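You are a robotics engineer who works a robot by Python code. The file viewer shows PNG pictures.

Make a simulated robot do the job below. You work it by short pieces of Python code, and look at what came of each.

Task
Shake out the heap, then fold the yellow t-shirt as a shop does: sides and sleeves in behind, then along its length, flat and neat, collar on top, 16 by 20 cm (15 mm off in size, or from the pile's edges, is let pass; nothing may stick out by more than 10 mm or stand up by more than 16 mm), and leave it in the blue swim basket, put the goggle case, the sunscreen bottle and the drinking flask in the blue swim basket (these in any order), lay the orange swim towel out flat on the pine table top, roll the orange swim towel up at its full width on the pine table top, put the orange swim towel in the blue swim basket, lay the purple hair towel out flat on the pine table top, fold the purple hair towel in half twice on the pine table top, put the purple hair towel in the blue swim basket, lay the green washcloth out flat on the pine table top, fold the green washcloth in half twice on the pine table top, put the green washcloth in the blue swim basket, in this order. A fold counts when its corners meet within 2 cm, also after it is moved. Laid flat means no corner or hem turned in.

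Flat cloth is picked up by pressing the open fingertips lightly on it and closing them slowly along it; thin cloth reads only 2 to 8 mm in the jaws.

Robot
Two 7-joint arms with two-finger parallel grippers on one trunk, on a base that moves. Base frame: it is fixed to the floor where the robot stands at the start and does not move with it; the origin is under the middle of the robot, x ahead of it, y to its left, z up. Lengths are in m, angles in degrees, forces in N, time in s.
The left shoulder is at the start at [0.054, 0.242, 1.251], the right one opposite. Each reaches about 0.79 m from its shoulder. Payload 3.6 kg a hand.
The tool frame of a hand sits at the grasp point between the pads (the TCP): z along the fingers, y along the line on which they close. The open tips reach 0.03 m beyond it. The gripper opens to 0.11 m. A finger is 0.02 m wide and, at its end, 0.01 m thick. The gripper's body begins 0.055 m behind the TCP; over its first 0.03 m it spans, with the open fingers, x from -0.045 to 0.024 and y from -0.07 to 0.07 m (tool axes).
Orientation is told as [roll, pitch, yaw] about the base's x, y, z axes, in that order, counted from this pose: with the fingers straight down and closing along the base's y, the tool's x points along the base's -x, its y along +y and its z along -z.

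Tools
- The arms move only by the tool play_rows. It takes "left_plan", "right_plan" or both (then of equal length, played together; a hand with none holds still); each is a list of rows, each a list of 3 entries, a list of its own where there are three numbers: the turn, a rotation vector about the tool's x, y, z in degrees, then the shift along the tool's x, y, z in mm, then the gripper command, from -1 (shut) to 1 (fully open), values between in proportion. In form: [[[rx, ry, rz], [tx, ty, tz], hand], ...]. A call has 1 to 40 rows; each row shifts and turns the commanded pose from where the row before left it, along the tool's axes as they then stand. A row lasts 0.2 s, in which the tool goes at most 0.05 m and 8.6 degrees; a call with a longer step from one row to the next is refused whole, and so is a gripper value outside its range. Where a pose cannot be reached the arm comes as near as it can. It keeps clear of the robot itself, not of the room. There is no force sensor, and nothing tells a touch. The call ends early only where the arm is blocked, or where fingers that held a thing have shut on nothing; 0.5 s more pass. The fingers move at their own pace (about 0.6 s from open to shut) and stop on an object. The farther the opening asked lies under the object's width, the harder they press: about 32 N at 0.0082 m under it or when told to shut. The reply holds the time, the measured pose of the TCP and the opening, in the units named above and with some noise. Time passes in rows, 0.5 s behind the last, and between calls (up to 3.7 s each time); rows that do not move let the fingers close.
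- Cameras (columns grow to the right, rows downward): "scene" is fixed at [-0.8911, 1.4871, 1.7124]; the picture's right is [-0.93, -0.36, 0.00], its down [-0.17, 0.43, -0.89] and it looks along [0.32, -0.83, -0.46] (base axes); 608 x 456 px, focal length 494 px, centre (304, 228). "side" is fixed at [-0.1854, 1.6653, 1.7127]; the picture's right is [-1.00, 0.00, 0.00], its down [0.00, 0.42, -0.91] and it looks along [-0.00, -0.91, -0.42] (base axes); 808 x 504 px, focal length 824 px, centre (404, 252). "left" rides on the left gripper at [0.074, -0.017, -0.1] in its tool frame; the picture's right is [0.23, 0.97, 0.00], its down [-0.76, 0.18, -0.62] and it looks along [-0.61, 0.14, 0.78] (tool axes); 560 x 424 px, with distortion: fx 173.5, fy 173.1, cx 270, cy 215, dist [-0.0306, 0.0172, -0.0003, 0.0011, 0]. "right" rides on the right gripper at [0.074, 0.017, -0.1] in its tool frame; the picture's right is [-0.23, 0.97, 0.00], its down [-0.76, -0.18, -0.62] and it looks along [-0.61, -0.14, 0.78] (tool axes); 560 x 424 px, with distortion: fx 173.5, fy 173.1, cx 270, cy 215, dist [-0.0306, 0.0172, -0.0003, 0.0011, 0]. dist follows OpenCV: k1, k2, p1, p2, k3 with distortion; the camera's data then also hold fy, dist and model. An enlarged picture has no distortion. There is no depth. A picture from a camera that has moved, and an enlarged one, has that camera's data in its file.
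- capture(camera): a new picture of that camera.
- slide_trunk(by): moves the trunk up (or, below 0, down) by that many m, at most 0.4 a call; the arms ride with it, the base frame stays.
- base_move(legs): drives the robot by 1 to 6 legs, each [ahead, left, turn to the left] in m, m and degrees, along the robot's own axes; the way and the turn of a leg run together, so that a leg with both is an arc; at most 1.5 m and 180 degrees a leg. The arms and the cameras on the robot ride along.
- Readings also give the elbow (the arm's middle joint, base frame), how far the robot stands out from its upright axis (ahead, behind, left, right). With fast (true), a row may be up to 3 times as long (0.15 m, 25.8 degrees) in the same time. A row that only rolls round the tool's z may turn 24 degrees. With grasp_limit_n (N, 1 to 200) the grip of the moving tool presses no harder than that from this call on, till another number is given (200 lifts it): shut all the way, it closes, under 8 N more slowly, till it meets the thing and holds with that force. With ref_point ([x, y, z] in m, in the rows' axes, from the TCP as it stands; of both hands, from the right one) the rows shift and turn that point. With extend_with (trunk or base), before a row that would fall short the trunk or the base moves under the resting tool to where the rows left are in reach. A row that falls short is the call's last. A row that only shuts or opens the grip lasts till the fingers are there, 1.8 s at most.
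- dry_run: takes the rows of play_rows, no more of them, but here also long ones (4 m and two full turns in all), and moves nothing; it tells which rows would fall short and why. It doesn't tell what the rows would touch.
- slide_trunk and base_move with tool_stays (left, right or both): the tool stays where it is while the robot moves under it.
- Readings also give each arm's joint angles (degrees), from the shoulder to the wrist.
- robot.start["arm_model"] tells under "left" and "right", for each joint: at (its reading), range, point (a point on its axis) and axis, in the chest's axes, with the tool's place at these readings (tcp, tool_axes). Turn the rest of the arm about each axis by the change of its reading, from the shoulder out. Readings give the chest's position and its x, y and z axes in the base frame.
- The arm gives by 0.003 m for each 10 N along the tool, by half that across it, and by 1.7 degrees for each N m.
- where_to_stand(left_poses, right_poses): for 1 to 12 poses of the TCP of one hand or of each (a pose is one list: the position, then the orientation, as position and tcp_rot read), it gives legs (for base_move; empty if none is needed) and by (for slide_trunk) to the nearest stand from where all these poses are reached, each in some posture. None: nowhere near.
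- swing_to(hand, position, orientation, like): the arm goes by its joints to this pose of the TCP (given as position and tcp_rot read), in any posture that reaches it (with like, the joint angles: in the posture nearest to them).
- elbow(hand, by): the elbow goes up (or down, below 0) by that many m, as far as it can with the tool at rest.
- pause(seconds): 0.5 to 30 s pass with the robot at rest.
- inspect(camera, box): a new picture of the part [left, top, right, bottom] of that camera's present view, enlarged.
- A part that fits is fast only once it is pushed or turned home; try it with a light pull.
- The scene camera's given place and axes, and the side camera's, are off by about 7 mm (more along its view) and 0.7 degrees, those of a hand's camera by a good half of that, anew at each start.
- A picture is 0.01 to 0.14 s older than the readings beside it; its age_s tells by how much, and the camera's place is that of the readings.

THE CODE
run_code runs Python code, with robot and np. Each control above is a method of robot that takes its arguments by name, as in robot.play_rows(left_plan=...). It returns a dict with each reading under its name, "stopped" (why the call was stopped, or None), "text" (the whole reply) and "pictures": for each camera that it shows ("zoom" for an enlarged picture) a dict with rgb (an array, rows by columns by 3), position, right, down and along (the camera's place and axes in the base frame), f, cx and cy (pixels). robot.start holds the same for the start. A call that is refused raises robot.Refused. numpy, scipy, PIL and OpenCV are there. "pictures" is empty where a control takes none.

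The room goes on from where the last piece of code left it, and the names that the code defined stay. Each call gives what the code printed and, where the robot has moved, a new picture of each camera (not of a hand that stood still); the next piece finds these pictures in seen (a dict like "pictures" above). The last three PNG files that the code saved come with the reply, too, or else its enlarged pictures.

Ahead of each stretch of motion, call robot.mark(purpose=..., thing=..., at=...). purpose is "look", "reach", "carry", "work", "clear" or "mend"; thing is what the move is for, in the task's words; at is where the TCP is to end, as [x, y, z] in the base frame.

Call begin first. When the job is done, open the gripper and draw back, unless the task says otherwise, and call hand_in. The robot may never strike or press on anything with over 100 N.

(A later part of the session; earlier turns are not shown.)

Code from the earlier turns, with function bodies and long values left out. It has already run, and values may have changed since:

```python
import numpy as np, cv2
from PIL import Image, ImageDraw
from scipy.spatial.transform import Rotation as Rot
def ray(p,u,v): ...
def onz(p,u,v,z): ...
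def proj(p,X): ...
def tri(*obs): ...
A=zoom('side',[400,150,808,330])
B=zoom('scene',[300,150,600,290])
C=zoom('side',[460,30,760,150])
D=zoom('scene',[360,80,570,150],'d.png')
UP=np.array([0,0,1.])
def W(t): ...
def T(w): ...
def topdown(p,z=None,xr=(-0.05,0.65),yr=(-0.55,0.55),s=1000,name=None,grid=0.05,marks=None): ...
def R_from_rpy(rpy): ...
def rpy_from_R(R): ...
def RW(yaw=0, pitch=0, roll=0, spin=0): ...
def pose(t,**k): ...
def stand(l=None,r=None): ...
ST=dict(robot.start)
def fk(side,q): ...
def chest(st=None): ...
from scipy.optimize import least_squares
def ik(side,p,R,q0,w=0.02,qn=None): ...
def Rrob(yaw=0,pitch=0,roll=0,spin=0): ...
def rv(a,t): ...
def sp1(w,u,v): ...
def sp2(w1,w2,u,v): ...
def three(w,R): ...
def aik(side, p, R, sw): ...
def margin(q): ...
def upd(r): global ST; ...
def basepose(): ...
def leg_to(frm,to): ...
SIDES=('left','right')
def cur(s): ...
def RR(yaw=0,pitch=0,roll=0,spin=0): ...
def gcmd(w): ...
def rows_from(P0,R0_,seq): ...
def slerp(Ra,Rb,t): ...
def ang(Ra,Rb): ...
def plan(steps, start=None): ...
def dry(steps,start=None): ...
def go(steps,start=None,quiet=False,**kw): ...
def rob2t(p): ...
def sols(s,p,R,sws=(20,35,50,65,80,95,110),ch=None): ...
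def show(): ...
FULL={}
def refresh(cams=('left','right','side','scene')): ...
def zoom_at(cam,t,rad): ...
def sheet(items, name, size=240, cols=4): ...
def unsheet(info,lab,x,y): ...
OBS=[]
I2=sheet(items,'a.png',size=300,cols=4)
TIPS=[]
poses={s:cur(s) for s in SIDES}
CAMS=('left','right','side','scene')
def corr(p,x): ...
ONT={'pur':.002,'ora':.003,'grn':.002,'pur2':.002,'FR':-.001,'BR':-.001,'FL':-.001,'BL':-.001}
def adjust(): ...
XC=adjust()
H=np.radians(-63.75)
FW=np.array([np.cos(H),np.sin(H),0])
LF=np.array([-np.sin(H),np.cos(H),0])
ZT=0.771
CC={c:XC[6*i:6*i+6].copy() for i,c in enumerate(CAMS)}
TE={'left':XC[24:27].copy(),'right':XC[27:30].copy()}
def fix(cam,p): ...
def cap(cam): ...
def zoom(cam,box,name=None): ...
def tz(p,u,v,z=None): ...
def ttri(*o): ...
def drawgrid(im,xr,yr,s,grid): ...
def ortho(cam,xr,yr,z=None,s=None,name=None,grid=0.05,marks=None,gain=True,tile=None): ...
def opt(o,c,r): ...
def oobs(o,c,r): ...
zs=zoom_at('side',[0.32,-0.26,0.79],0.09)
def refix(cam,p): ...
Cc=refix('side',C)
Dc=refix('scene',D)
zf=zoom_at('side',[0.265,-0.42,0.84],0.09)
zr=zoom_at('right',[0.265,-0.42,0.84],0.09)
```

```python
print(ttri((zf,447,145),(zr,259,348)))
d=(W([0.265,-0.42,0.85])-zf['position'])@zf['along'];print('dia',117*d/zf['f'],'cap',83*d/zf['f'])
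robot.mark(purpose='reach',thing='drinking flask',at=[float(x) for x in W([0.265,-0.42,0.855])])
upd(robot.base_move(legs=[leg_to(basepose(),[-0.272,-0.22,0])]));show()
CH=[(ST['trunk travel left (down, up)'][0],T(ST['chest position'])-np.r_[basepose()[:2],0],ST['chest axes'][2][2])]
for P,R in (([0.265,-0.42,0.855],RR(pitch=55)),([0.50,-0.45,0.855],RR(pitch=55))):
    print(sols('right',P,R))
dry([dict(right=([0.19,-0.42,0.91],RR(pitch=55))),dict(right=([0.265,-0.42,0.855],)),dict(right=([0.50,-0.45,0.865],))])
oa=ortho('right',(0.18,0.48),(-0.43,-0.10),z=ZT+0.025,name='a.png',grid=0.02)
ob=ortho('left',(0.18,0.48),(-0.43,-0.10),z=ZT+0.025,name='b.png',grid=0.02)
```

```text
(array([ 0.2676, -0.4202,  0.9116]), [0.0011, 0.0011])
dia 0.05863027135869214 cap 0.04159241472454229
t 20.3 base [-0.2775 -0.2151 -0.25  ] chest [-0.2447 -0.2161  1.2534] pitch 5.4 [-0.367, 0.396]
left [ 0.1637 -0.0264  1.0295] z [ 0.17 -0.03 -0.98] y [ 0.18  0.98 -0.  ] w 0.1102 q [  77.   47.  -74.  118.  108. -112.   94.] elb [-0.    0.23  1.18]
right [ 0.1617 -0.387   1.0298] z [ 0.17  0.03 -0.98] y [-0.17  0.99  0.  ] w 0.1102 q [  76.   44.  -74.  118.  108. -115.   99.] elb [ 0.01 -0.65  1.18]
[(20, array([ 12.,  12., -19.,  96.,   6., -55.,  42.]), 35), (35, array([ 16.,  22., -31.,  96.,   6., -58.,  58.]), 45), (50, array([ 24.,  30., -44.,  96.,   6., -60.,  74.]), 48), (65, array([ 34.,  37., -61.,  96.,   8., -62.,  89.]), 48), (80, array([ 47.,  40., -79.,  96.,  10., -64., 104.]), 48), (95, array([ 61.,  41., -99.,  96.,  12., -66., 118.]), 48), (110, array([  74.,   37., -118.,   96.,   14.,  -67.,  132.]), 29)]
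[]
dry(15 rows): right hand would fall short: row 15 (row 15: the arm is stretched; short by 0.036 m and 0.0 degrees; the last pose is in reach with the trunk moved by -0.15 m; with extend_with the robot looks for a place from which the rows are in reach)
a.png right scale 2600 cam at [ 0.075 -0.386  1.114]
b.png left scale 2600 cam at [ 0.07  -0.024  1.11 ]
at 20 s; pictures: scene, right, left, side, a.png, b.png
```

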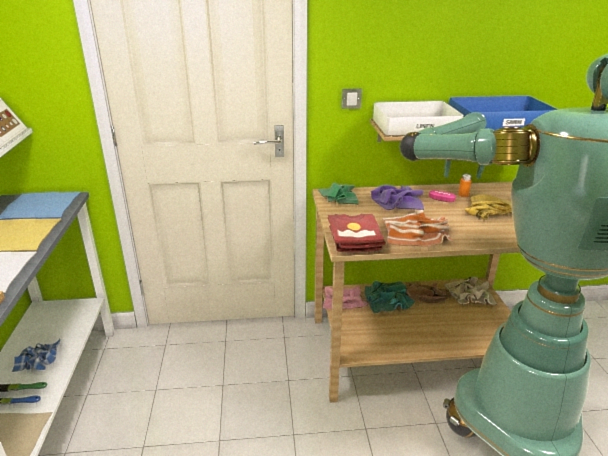

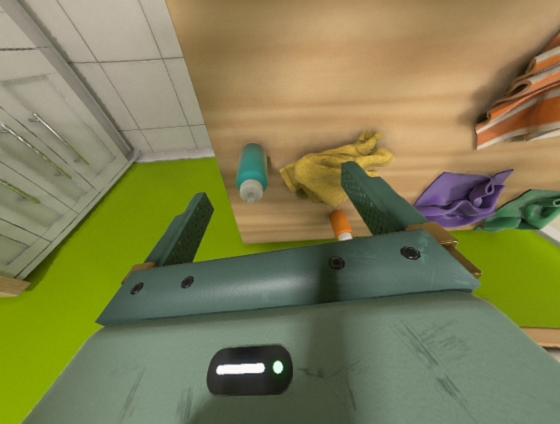

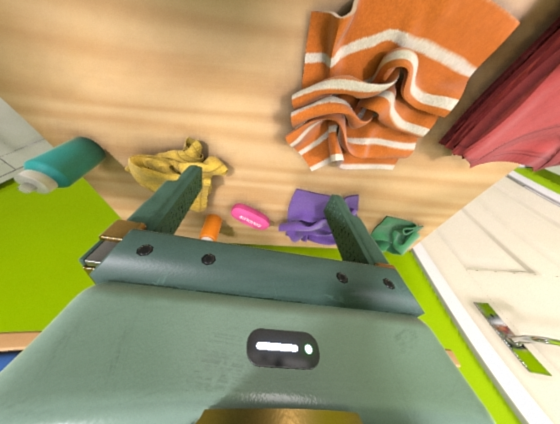

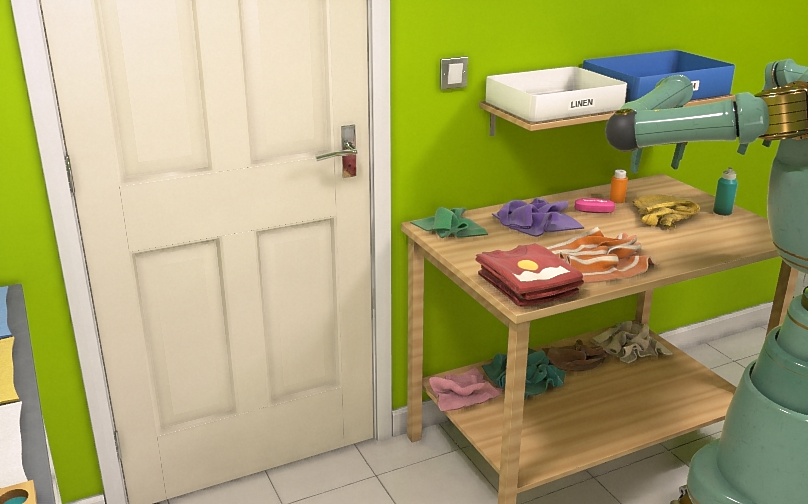

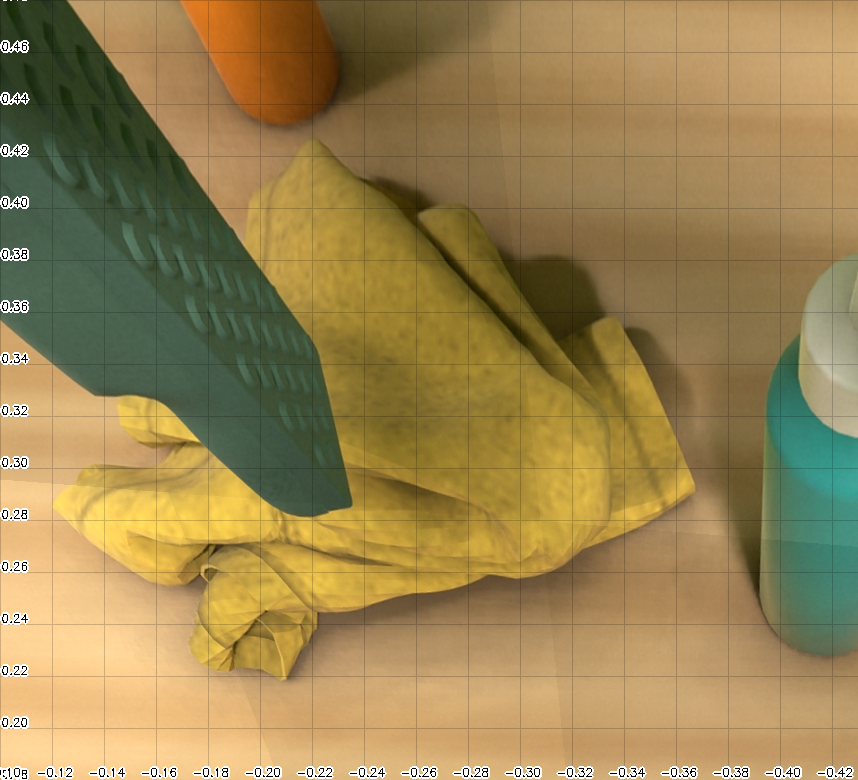

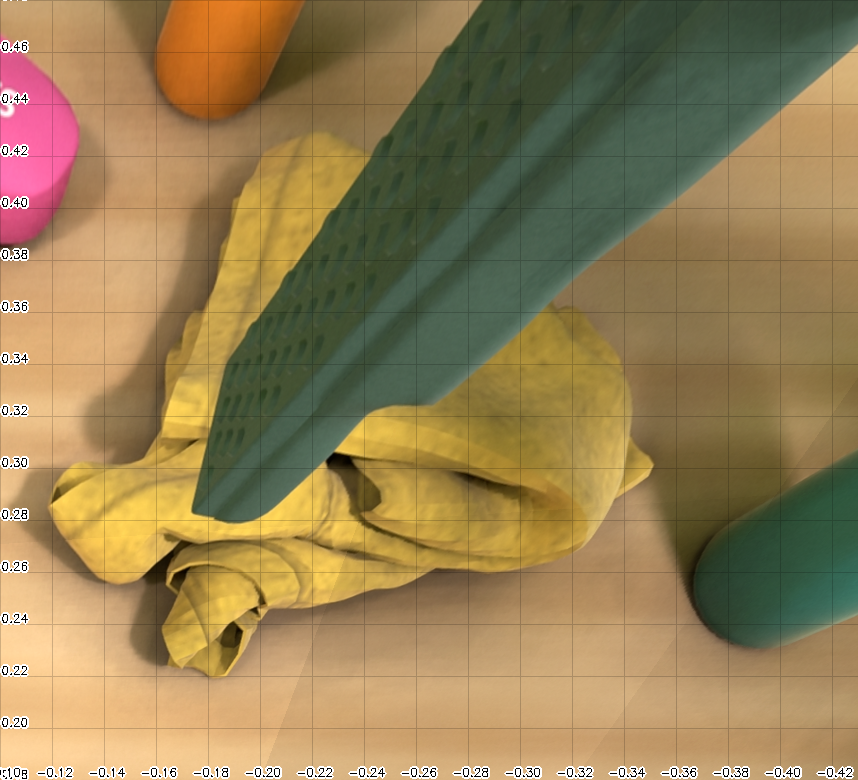

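```python
def logch():
    b=basepose();CH.append((ST['trunk travel left (down, up)'][0],T(ST['chest position'])-np.r_[b[:2],0],round(np.degrees(np.arccos(min(1,ST['chest axes'][2][2]))),1)));print(CH[-1])
upd(robot.slide_trunk(by=-0.10));logch();show()
Rf=RR(pitch=55)
st=[dict(right=([0.19,-0.42,0.895],Rf)),dict(right=([0.2676,-0.42,0.853],),v=0.03)]
r=dry(st+[dict(right=([0.50,-0.445,0.865],))])
go(st);show()
zr=zoom('right',[150,60,430,290],'a.png')
```

```text
(-0.267, array([ 0.0628, -0.0018,  1.1542]), np.float64(10.3))
t 22.1 base [-0.2775 -0.2152 -0.25  ] chest [-0.2147 -0.2169  1.1542] pitch 10.3 [-0.267, 0.496]
left [ 0.1637 -0.0267  0.9303] z [ 0.17 -0.03 -0.98] y [ 0.18  0.98 -0.  ] w 0.1102 q [  91.   51.  -86.  125.  107. -104.   96.] elb [0.02 0.25 1.12]
right [ 0.162  -0.3871  0.9303] z [ 0.18  0.03 -0.98] y [-0.17  0.99 -0.  ] w 0.1102 q [  94.   47.  -90.  124.  107. -103.  100.] elb [ 0.04 -0.67  1.13]
dry(15 rows): every row is in reach
right err mm [-0.1  0.2 -0.5] deg 0.2 w 0.1102
t 24.4 base [-0.2775 -0.2152 -0.25  ] chest [-0.2134 -0.2168  1.153 ] pitch 10.4 [-0.267, 0.496]
left [ 0.1646 -0.0269  0.9296] z [ 0.17 -0.03 -0.99] y [ 0.18  0.98 -0.  ] w 0.1102 q [  92.   51.  -86.  125.  107. -104.   96.] elb [0.02 0.25 1.12]
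right [ 0.2675 -0.4198  0.8525] z [ 0.82  0.   -0.57] y [-0.  1. -0.] w 0.1102 q [ 74.  49. -96. 118.  27. -80. 115.] elb [ 0.01 -0.68  1.05]
at 24 s; pictures: scene, right, left, side, a.png
```

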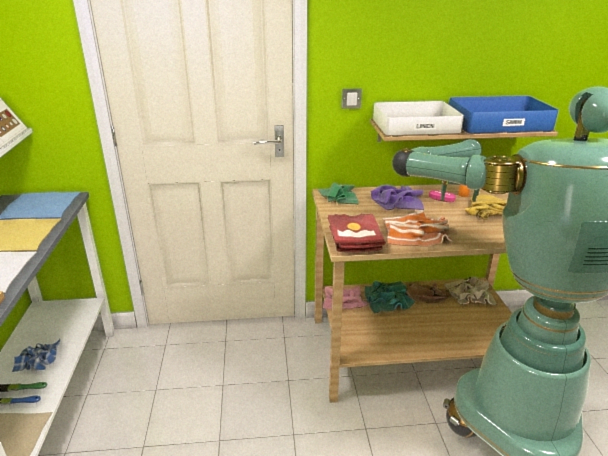

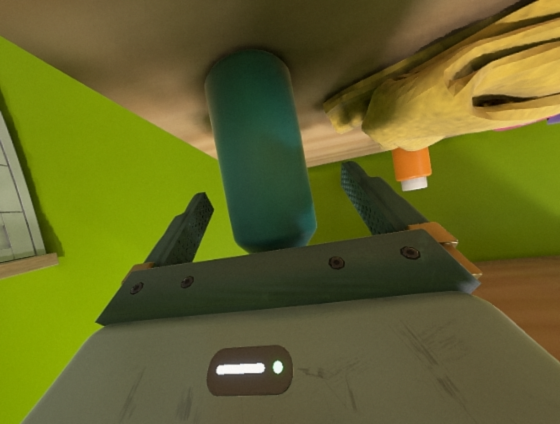

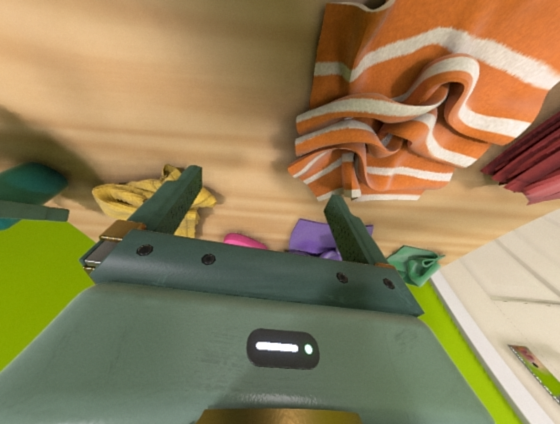

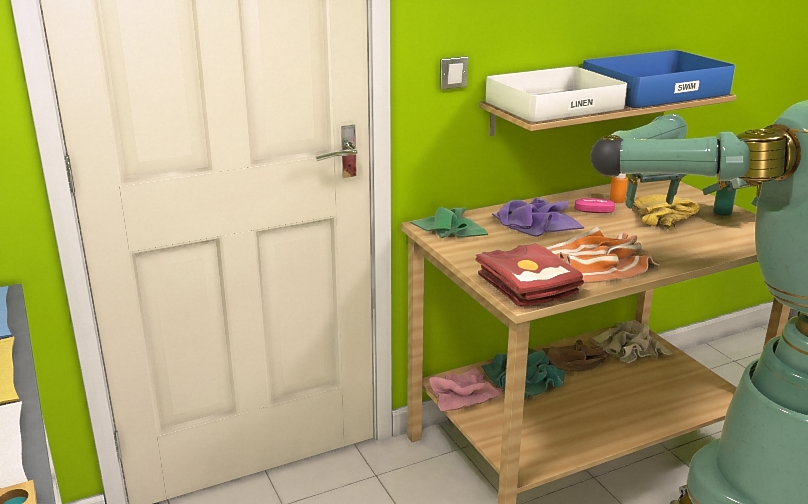

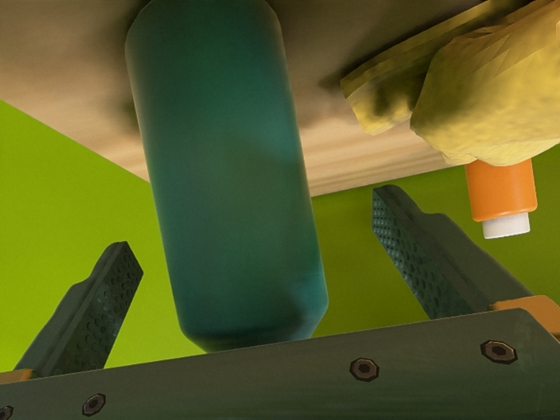

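```python
refresh(('left','right'))
hr1=zoom('right',[310,0,560,190]);hl1=zoom('left',[80,140,230,240])
Image.fromarray(np.concatenate([np.rot90(hr1['rgb'],2)[:370],np.rot90(hl1['rgb'],2)[:370]],1)).save('a.png')
go([dict(right=(None,None,0.0))],grasp_limit_n=16)
print(ST['right_gripper_width'])
if 0.045<ST['right_gripper_width']<0.065:
    robot.mark(purpose='carry',thing='drinking flask',at=[float(x) for x in W([0.505,-0.445,0.853])])
    go([dict(right=([0.275,-0.425,0.868],),v=0.015),dict(right=([0.49,-0.445,0.868],),v=0.04),dict(right=([0.505,-0.445,0.862],),v=0.015),dict(right=([0.505,-0.445,0.852],),v=0.006)])
show()
zs=zoom_at('side',[0.50,-0.44,0.84],0.12);Image.fromarray(zs['rgb']).save('b.png')
```

```text
right err mm [ 0.4 -0.2 -0.1] deg 0.3 w 0.0547
0.0547
right err mm [-1.1 -0.2  0.9] deg 0.2 w 0.0547
t 30.3 base [-0.2775 -0.2152 -0.25  ] chest [-0.2137 -0.2169  1.154 ] pitch 10.3 [-0.267, 0.496]
left [ 0.1647 -0.027   0.9294] z [ 0.17 -0.03 -0.99] y [ 0.18  0.98 -0.  ] w 0.1102 q [  91.   51.  -86.  125.  107. -104.   96.] elb [0.02 0.25 1.12]
right [ 0.5039 -0.4452  0.8529] z [ 0.82  0.   -0.58] y [-0.  1. -0.] w 0.0547 q [  85.   20. -101.   46.   46.  -32.   74.] elb [ 0.1  -0.54  1.07]
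at 30 s; pictures: scene, right, side, a.png, b.png
```

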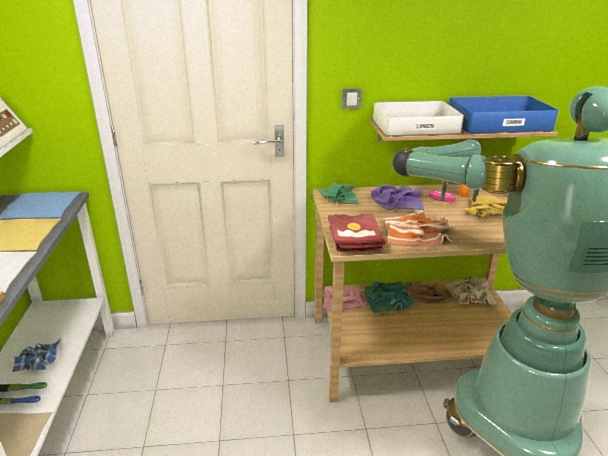

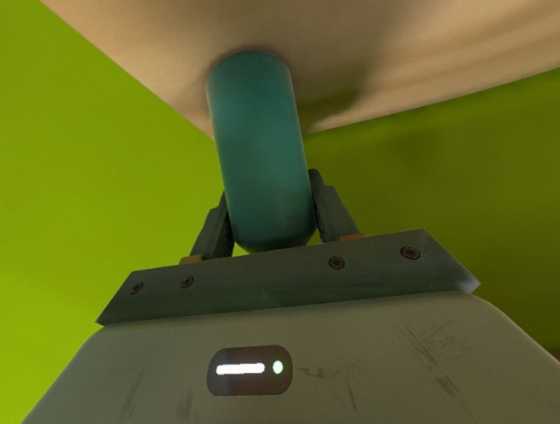

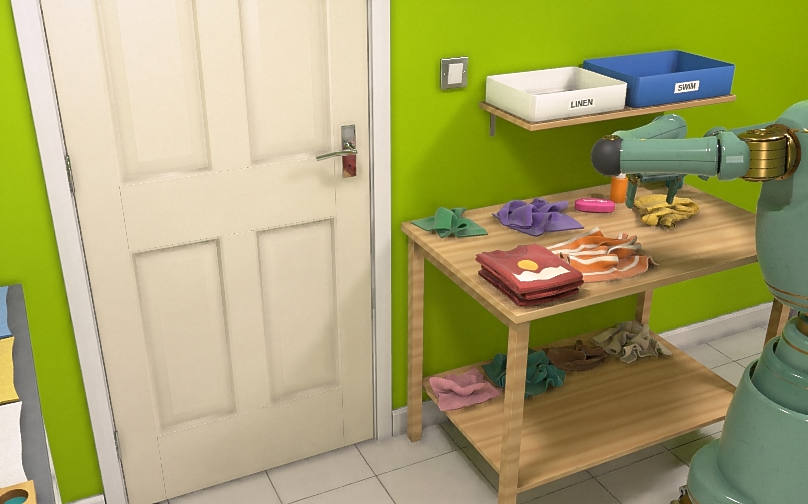

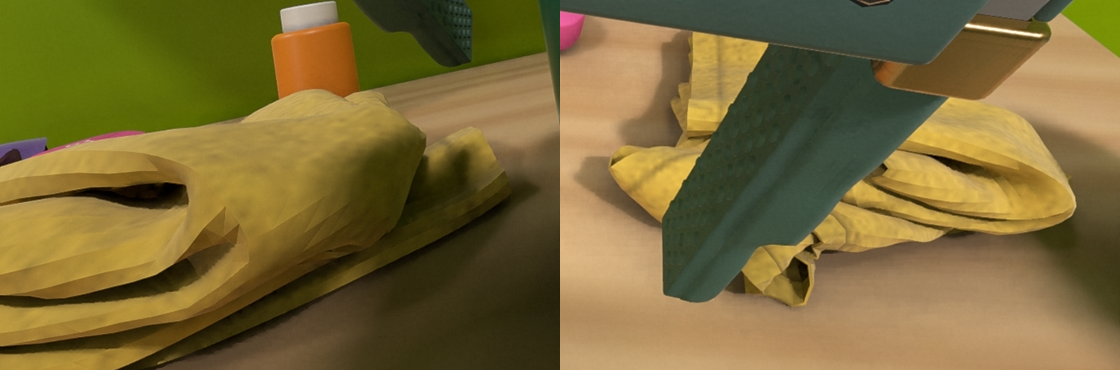

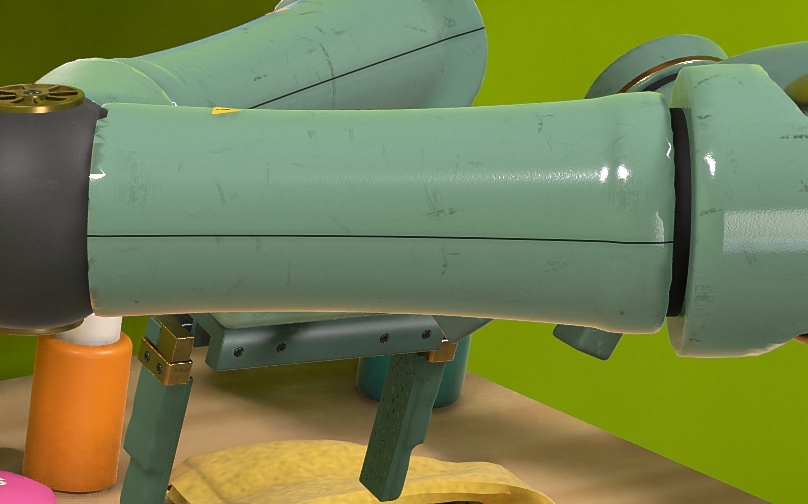

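```python
robot.mark(purpose='clear',thing='drinking flask',at=[float(x) for x in W([0.42,-0.445,0.91])])
go([dict(right=(None,None,0.09)),dict(right=(None,None,0.09),n=1),dict(right=([0.43,-0.44,0.905],),v=0.035)])
robot.mark(purpose='reach',thing='yellow t-shirt',at=[float(x) for x in W([0.31,-0.36,0.92])])
Rr=RR(yaw=90+0,roll=0);Rl=RR(yaw=-90)
def RF(yaw,tilt=0,tdir=0):
    # fingers down with given yaw, then tips leaned by tilt toward table direction tdir (0 = +X, 90 = +Y)
    a=np.radians(tdir);ax=np.array([np.sin(a),-np.cos(a),0]);return rv(ax,np.radians(tilt))@RR(yaw=yaw)
print(RF(90,15,0)[:,2])
st=[dict(right=([0.29,-0.35,0.925],RF(80,10,0),0.07),left=([0.26,-0.12,0.935],RF(-70,10,0),0.07))]
dry(st);print(sols('right',*st[0]['right'][:2]));print(sols('left',*st[0]['left'][:2]))
```

```text
right err mm [-0.1 -0.4  0.5] deg 0.3 w 0.0896
[ 0.2588  0.     -0.9659]
dry(12 rows): every row is in reach
[(35, array([  59.,    9.,  -31.,   90.,  103., -164.,   29.]), 0), (50, array([  65.,   17.,  -44.,   90.,  101., -145.,   23.]), 19), (65, array([  74.,   23.,  -57.,   90.,  102., -130.,   19.]), 34), (80, array([  84.,   28.,  -73.,   90.,  105., -115.,   16.]), 49), (95, array([  95.,   29.,  -89.,   90.,  108., -100.,   12.]), 52), (110, array([ 107.,   28., -106.,   90.,  112.,  -86.,    8.]), 41)]
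[(50, array([  64.,   13.,  -44.,   96.,  111., -159.,   51.]), 5), (65, array([  72.,   20.,  -57.,   96.,  107., -139.,   42.]), 25), (80, array([  83.,   25.,  -71.,   96.,  107., -122.,   37.]), 42), (95, array([  94.,   27.,  -87.,   96.,  109., -106.,   33.]), 48), (110, array([ 106.,   26., -103.,   96.,  111.,  -91.,   28.]), 44)]
at 32 s; pictures: scene, right, side
```

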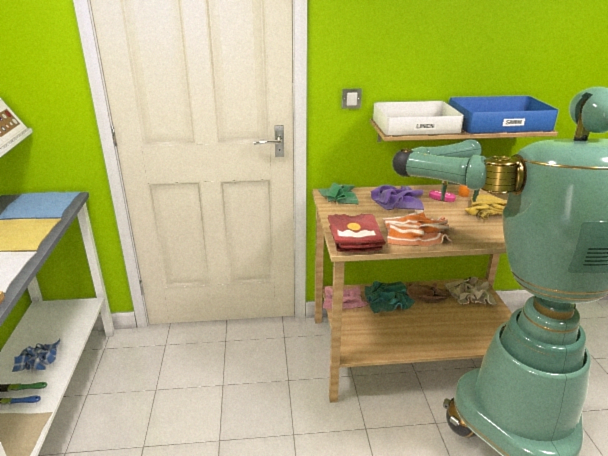

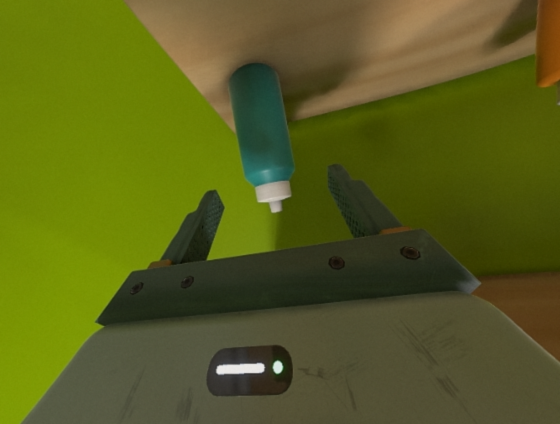

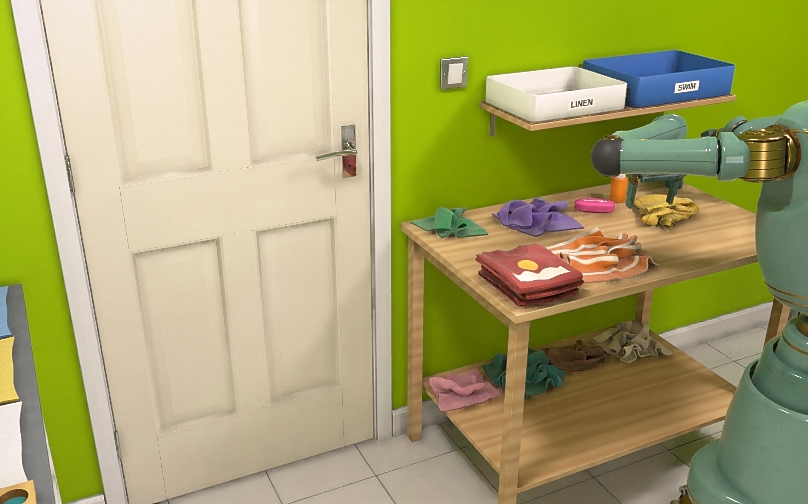

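```python
st=[dict(right=([0.29,-0.365,0.905],RF(80,10,0),0.07),left=([0.255,-0.115,0.915],RF(-70,10,0),0.07))]
go(st);show()
oa=ortho('right',(0.18,0.48),(-0.43,-0.10),z=ZT+0.01,name='a.png',grid=0.02)
ob=ortho('left',(0.19,0.37),(-0.28,-0.08),z=ZT+0.025,name='b.png',grid=0.02)
zs=zoom_at('side',[0.27,-0.19,0.79],0.06);Image.fromarray(zs['rgb']).save('c.png')
```

```text
left err mm [-0.8  0.3  0. ] deg 0.3 w 0.0698
right err mm [ 0.2 -0.2 -0.1] deg 0.4 w 0.0695
t 35.4 base [-0.2775 -0.2152 -0.25  ] chest [-0.2139 -0.2168  1.1542] pitch 10.3 [-0.267, 0.496]
left [ 0.2542 -0.1147  0.915 ] z [ 0.18  0.   -0.98] y [0.92 0.34 0.17] w 0.0698 q [  88.   28.  -82.   98.  105. -109.   34.] elb [0.09 0.14 1.09]
right [ 0.2902 -0.3652  0.9049] z [ 0.17  0.01 -0.99] y [-0.97  0.17 -0.17] w 0.0695 q [ 109.   29. -113.   90.  111.  -78.    4.] elb [ 0.09 -0.58  1.18]
a.png right scale 2600 cam at [ 0.248 -0.433  0.996]
b.png left scale 4400 cam at [ 0.195 -0.049  1.002]
at 35 s; pictures: scene, right, left, side, a.png, b.png, c.png
```

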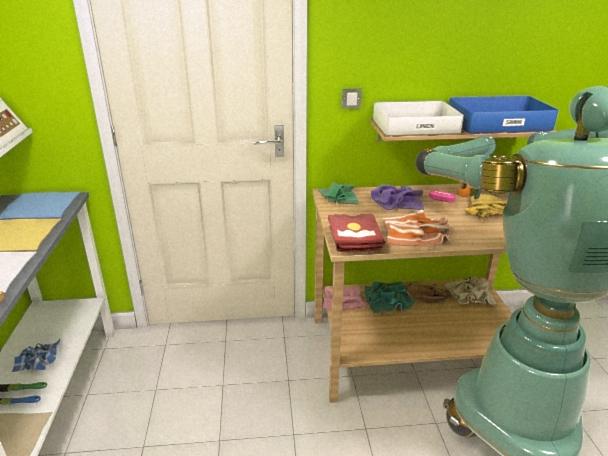

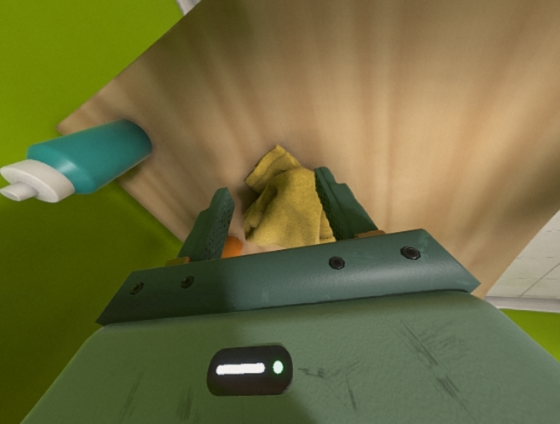

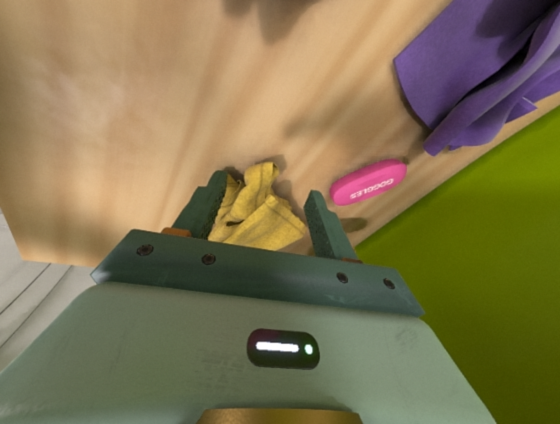

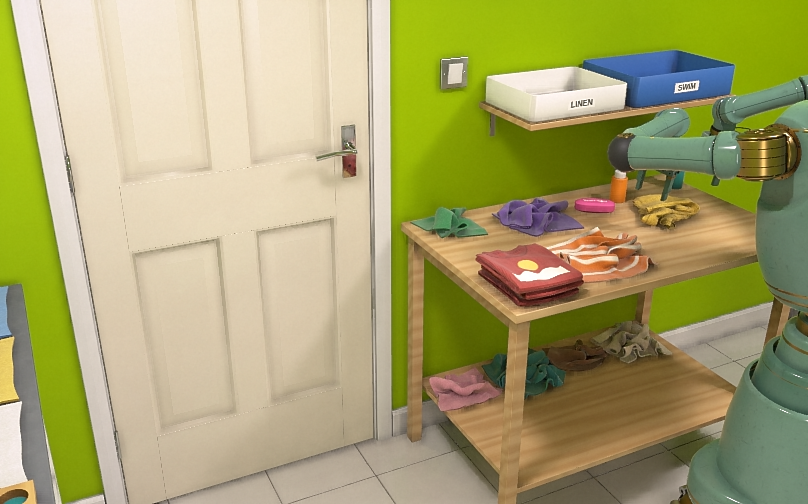

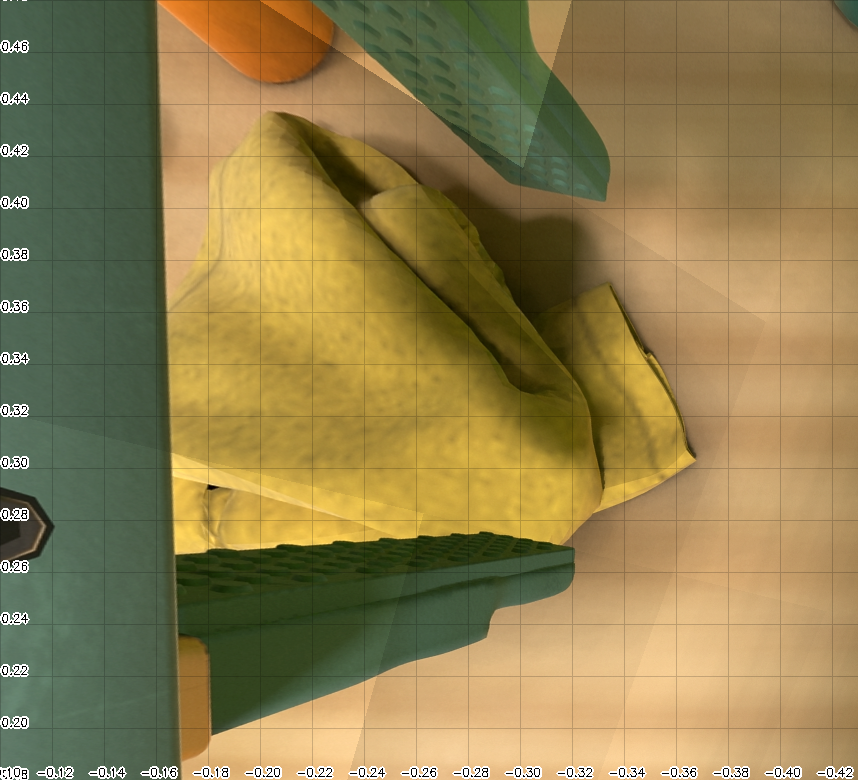

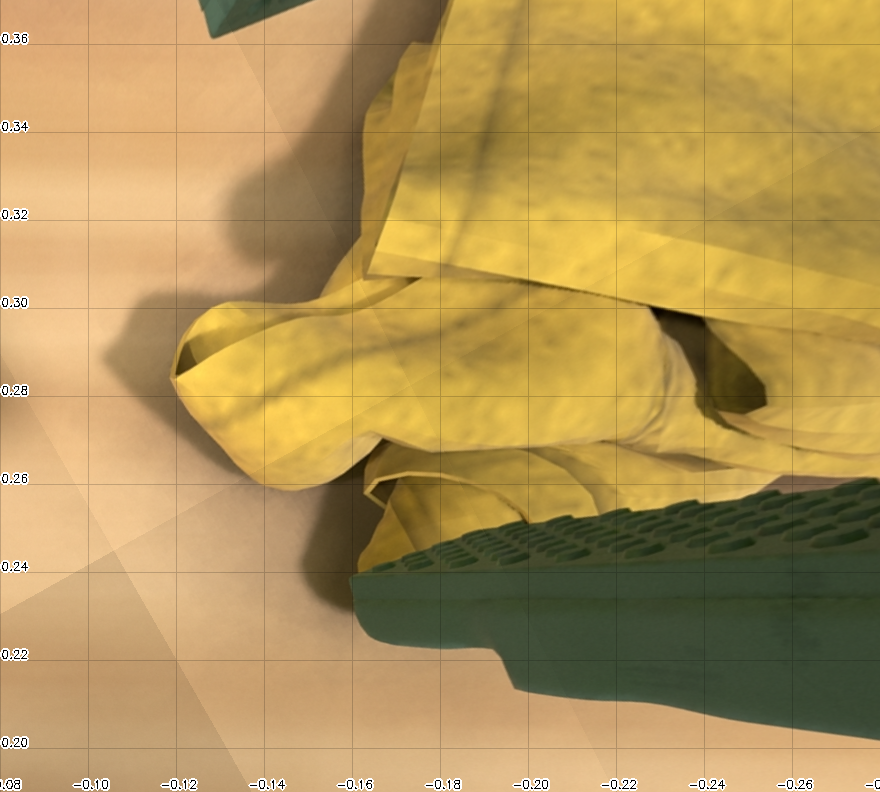

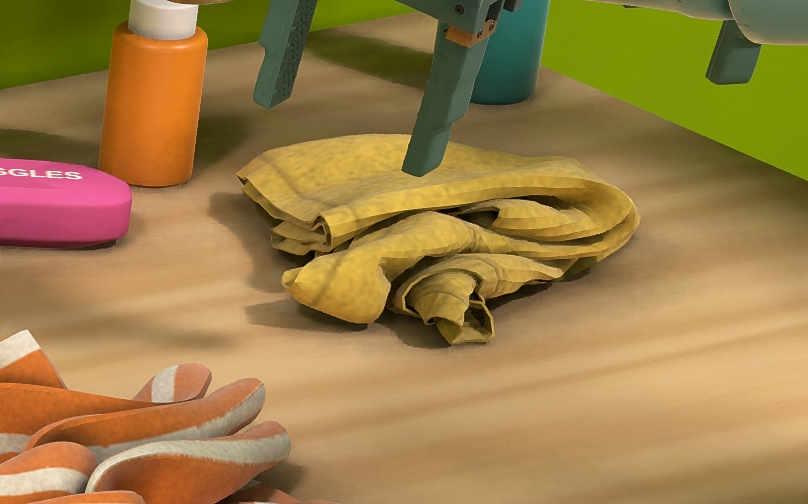

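```python
print(ttri(oobs(ob,172,377),(zs,284,272)), ttri(oobs(ob,290,488),(zs,355,322)))
robot.mark(purpose='reach',thing='yellow t-shirt',at=[float(x) for x in W([0.305,-0.356,0.80])])
Rr=RF(112);Rl=RF(-80)
pl=np.array([0.283,-0.134,0.802]);pr=np.array([0.3055,-0.356,0.799])
dz=lambda z: np.array([0,0,z])
st=[dict(left=(pl+dz(0.05),Rl,0.062),right=(pr+dz(0.05),Rr,0.042)),dict(left=(pl+dz(0.01),),right=(pr+dz(0.01),),v=0.025),dict(left=(pl,),right=(pr,),v=0.005)]
dry(st);go(st);show()
def handviews(name='a.png',sides=SIDES,box=(200,130,350,250)):
    ims=[]
    for s in sides:
        z=zoom(s,box);im=z['rgb'].astype(float);im=np.clip(im*np.clip(225/np.percentile(im.max(2),92),1,2.2),0,255).astype(np.uint8)
        ims.append(np.rot90(im,2))
    Image.fromarray(np.concatenate(ims,1)).save(name)
handviews()
zs=zoom_at('side',[0.29,-0.24,0.80],0.09);Image.fromarray(zs['rgb']).save('b.png')
```

```text
(array([ 0.2844, -0.115 ,  0.8014]), [0.0033, 0.0033]) (array([ 0.2683, -0.1517,  0.7754]), [0.0048, 0.0048])
dry(9 rows): every row is in reach
left err mm [-0.5 -0.3  2.4] deg 0.2 w 0.0616
right err mm [0.5 0.2 1.7] deg 0.4 w 0.0418
t 37.8 base [-0.2775 -0.2151 -0.25  ] chest [-0.2146 -0.2166  1.1536] pitch 10.3 [-0.267, 0.496]
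left [ 0.2825 -0.1343  0.8044] z [ 0. -0. -1.] y [0.98 0.17 0.  ] w 0.0616 q [  77.   15.  -81.   70.  100. -102.    5.] elb [0.09 0.08 1.03]
right [ 0.306  -0.3558  0.8007] z [ 0.01 -0.   -1.  ] y [-0.93 -0.37 -0.01] w 0.0418 q [  92.   19. -109.   66.  114.  -80.  -41.] elb [ 0.1  -0.53  1.1 ]
at 38 s; pictures: scene, right, left, side, a.png, b.png
```

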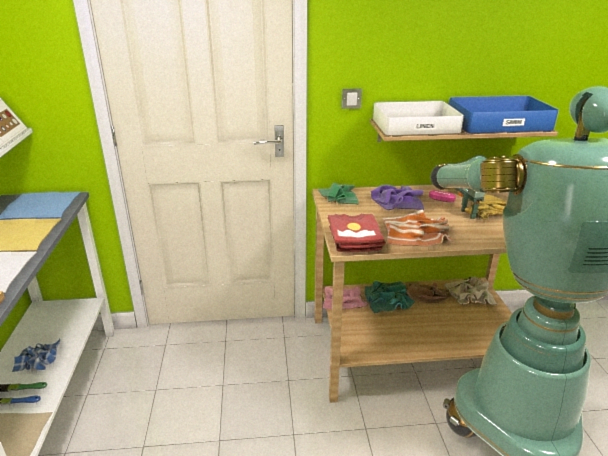

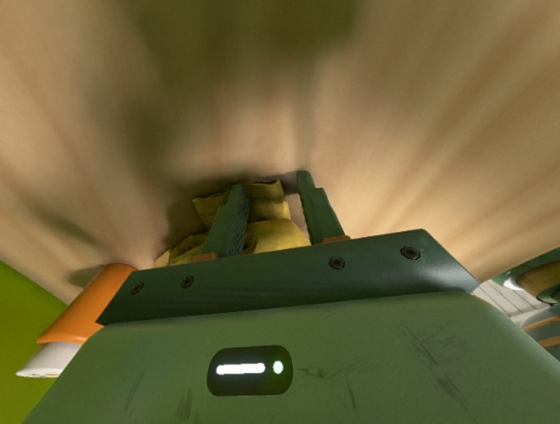

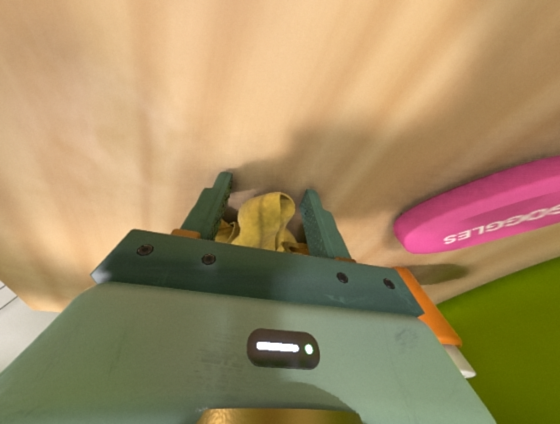

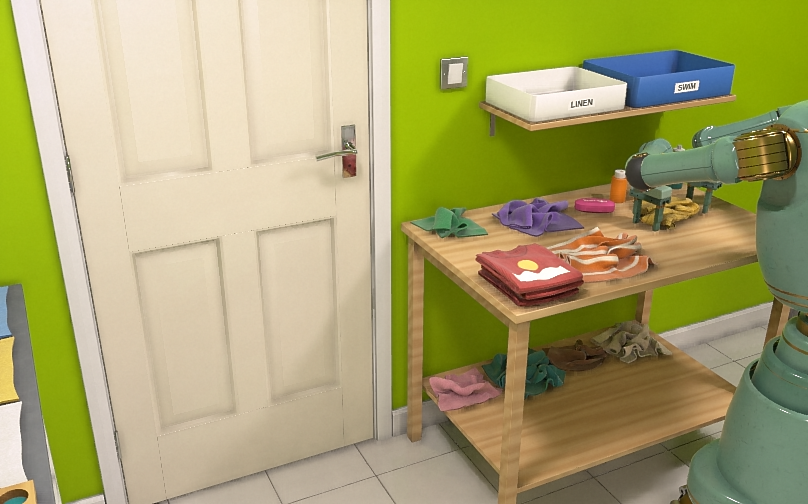

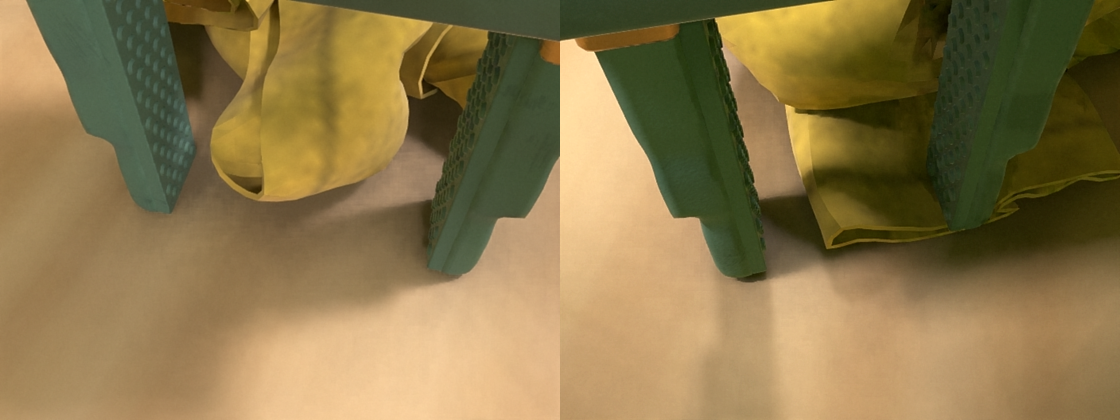

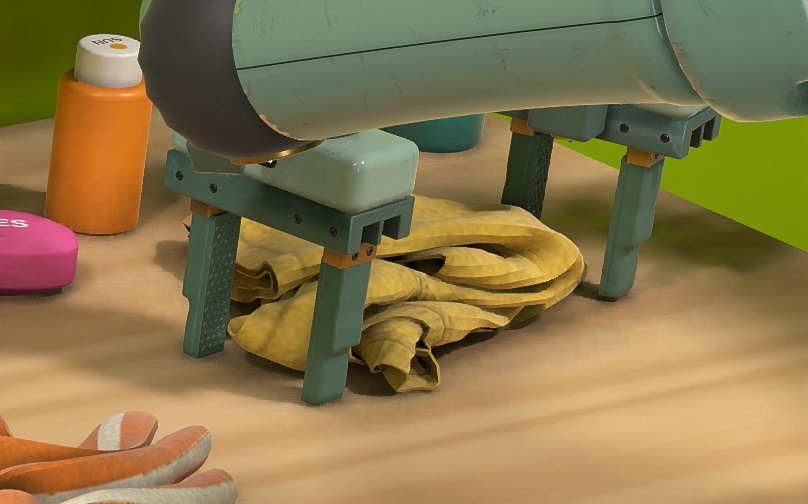

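```python
robot.mark(purpose='work',thing='yellow t-shirt',at=[float(x) for x in W([0.305,-0.356,0.80])])
go([dict(left=(None,None,0.0),right=(None,None,0.0),n=6,slow=True),dict(left=(),right=(),n=1)],grasp_limit_n=200);show()
handviews()
zs=zoom_at('side',[0.29,-0.24,0.80],0.09);Image.fromarray(zs['rgb']).save('b.png')
```

```text
left err mm [-0.2 -0.4 -0.1] deg 0.3 w 0.0032
right err mm [-0.   0.2 -0.1] deg 0.2 w 0.0032
t 45.6 base [-0.2775 -0.2151 -0.25  ] chest [-0.2142 -0.2167  1.1535] pitch 10.3 [-0.267, 0.496]
left [ 0.2823 -0.1346  0.8043] z [ 0.   -0.01 -1.  ] y [0.98 0.18 0.  ] w 0.0032 q [  77.   16.  -81.   70.  100. -102.    5.] elb [0.09 0.08 1.03]
right [ 0.306  -0.3556  0.8006] z [ 0.01 -0.   -1.  ] y [-0.93 -0.38 -0.01] w 0.0032 q [  92.   19. -109.   66.  114.  -80.  -41.] elb [ 0.1  -0.53  1.1 ]
at 46 s; pictures: scene, right, left, side, a.png, b.png
```

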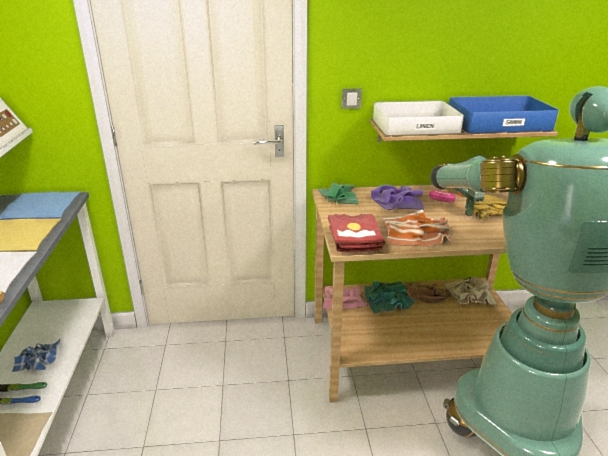

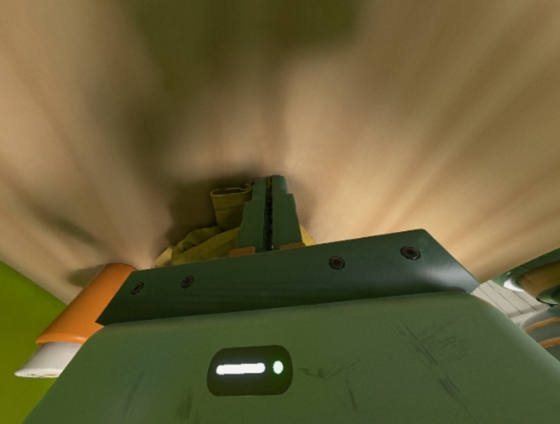

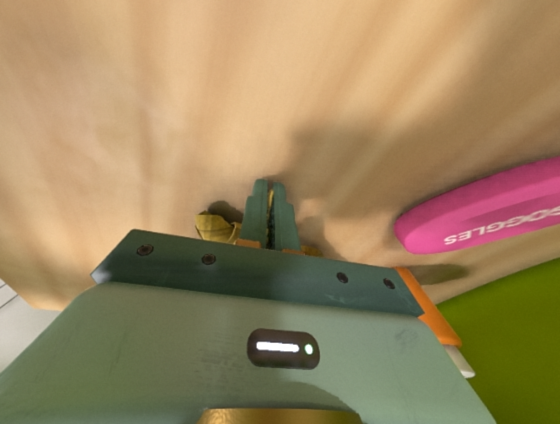

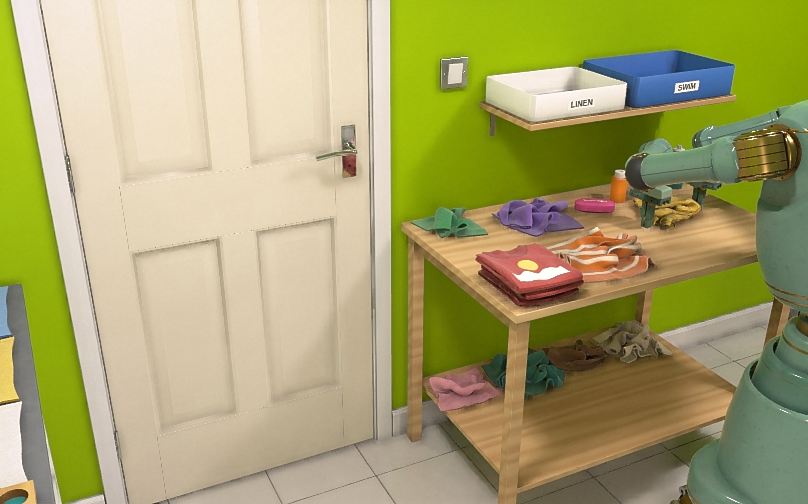

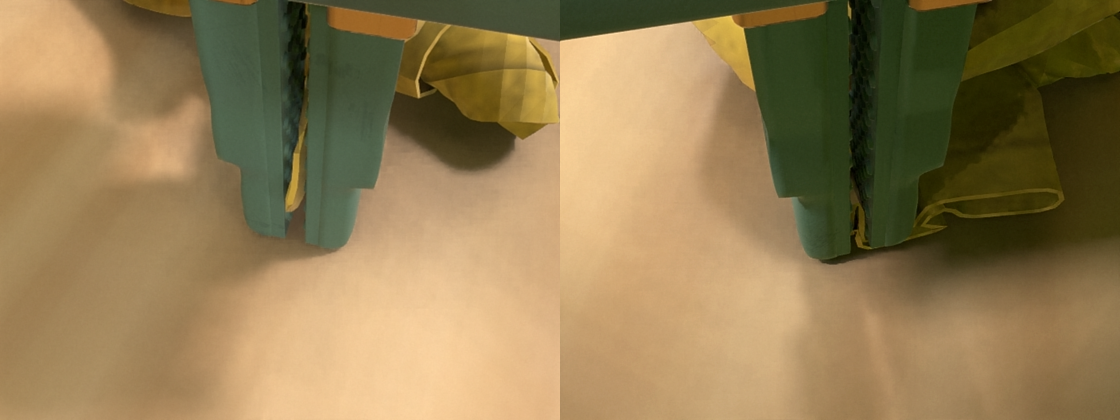

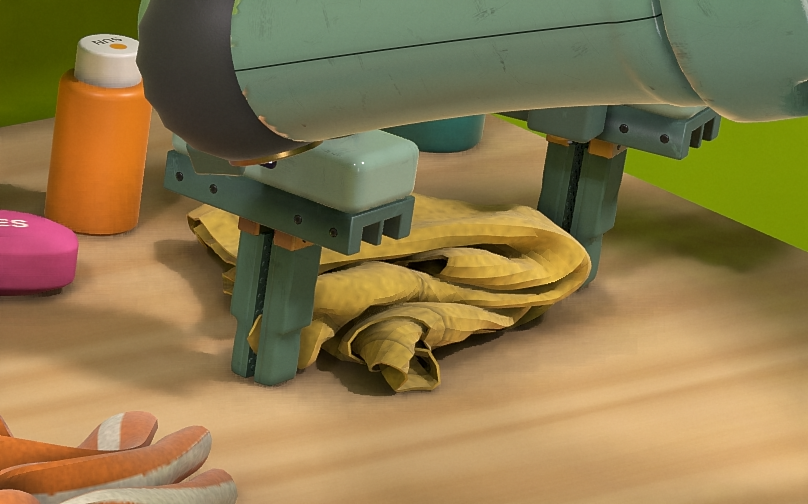

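```python
robot.mark(purpose='work',thing='yellow t-shirt',at=[float(x) for x in W([0.14,-0.39,1.25])])
st=[dict(left=([0.23,-0.125,0.83],RF(-85)),right=([0.24,-0.36,0.83],RF(100)),v=0.025),dict(left=([0.14,-0.085,0.92],RF(-90)),right=([0.14,-0.385,0.92],RF(90)),v=0.035)]
dry(st);r=go(st)
if not r.get('stopped'):
    upd(robot.slide_trunk(by=0.33));logch()
show()
zs=zoom_at('side',[0.14,-0.235,1.03],0.28);Image.fromarray(zs['rgb']).save('b.png')
zc=zoom_at('scene',[0.14,-0.235,1.03],0.28);Image.fromarray(zc['rgb']).save('c.png')
```

```text
dry(7 rows): every row is in reach
left err mm [ 1.2  0.5 -1.2] deg 0.5 w 0.0032
right err mm [ 0.8 -0.3 -1.5] deg 0.3 w 0.0032
(-0.597, array([ 0.002 , -0.0016,  1.4832]), np.float64(0.0))
t 52.2 base [-0.2775 -0.2152 -0.25  ] chest [-0.2754 -0.2167  1.4832] pitch 0.0 [-0.597, 0.166]
left [ 0.1409 -0.0847  1.2482] z [ 0.    0.01 -1.  ] y [ 1. -0.  0.] w 0.0032 q [  89.   34.  -96.  105.  118. -101.   12.] elb [0.02 0.17 1.47]
right [ 0.1408 -0.3849  1.248 ] z [-0.01 -0.   -1.  ] y [-1.    0.    0.01] w 0.0032 q [  98.   38. -108.  106.  119.  -90.    4.] elb [ 0.   -0.63  1.51]
at 53 s; pictures: scene, right, left, side, b.png, c.png
```

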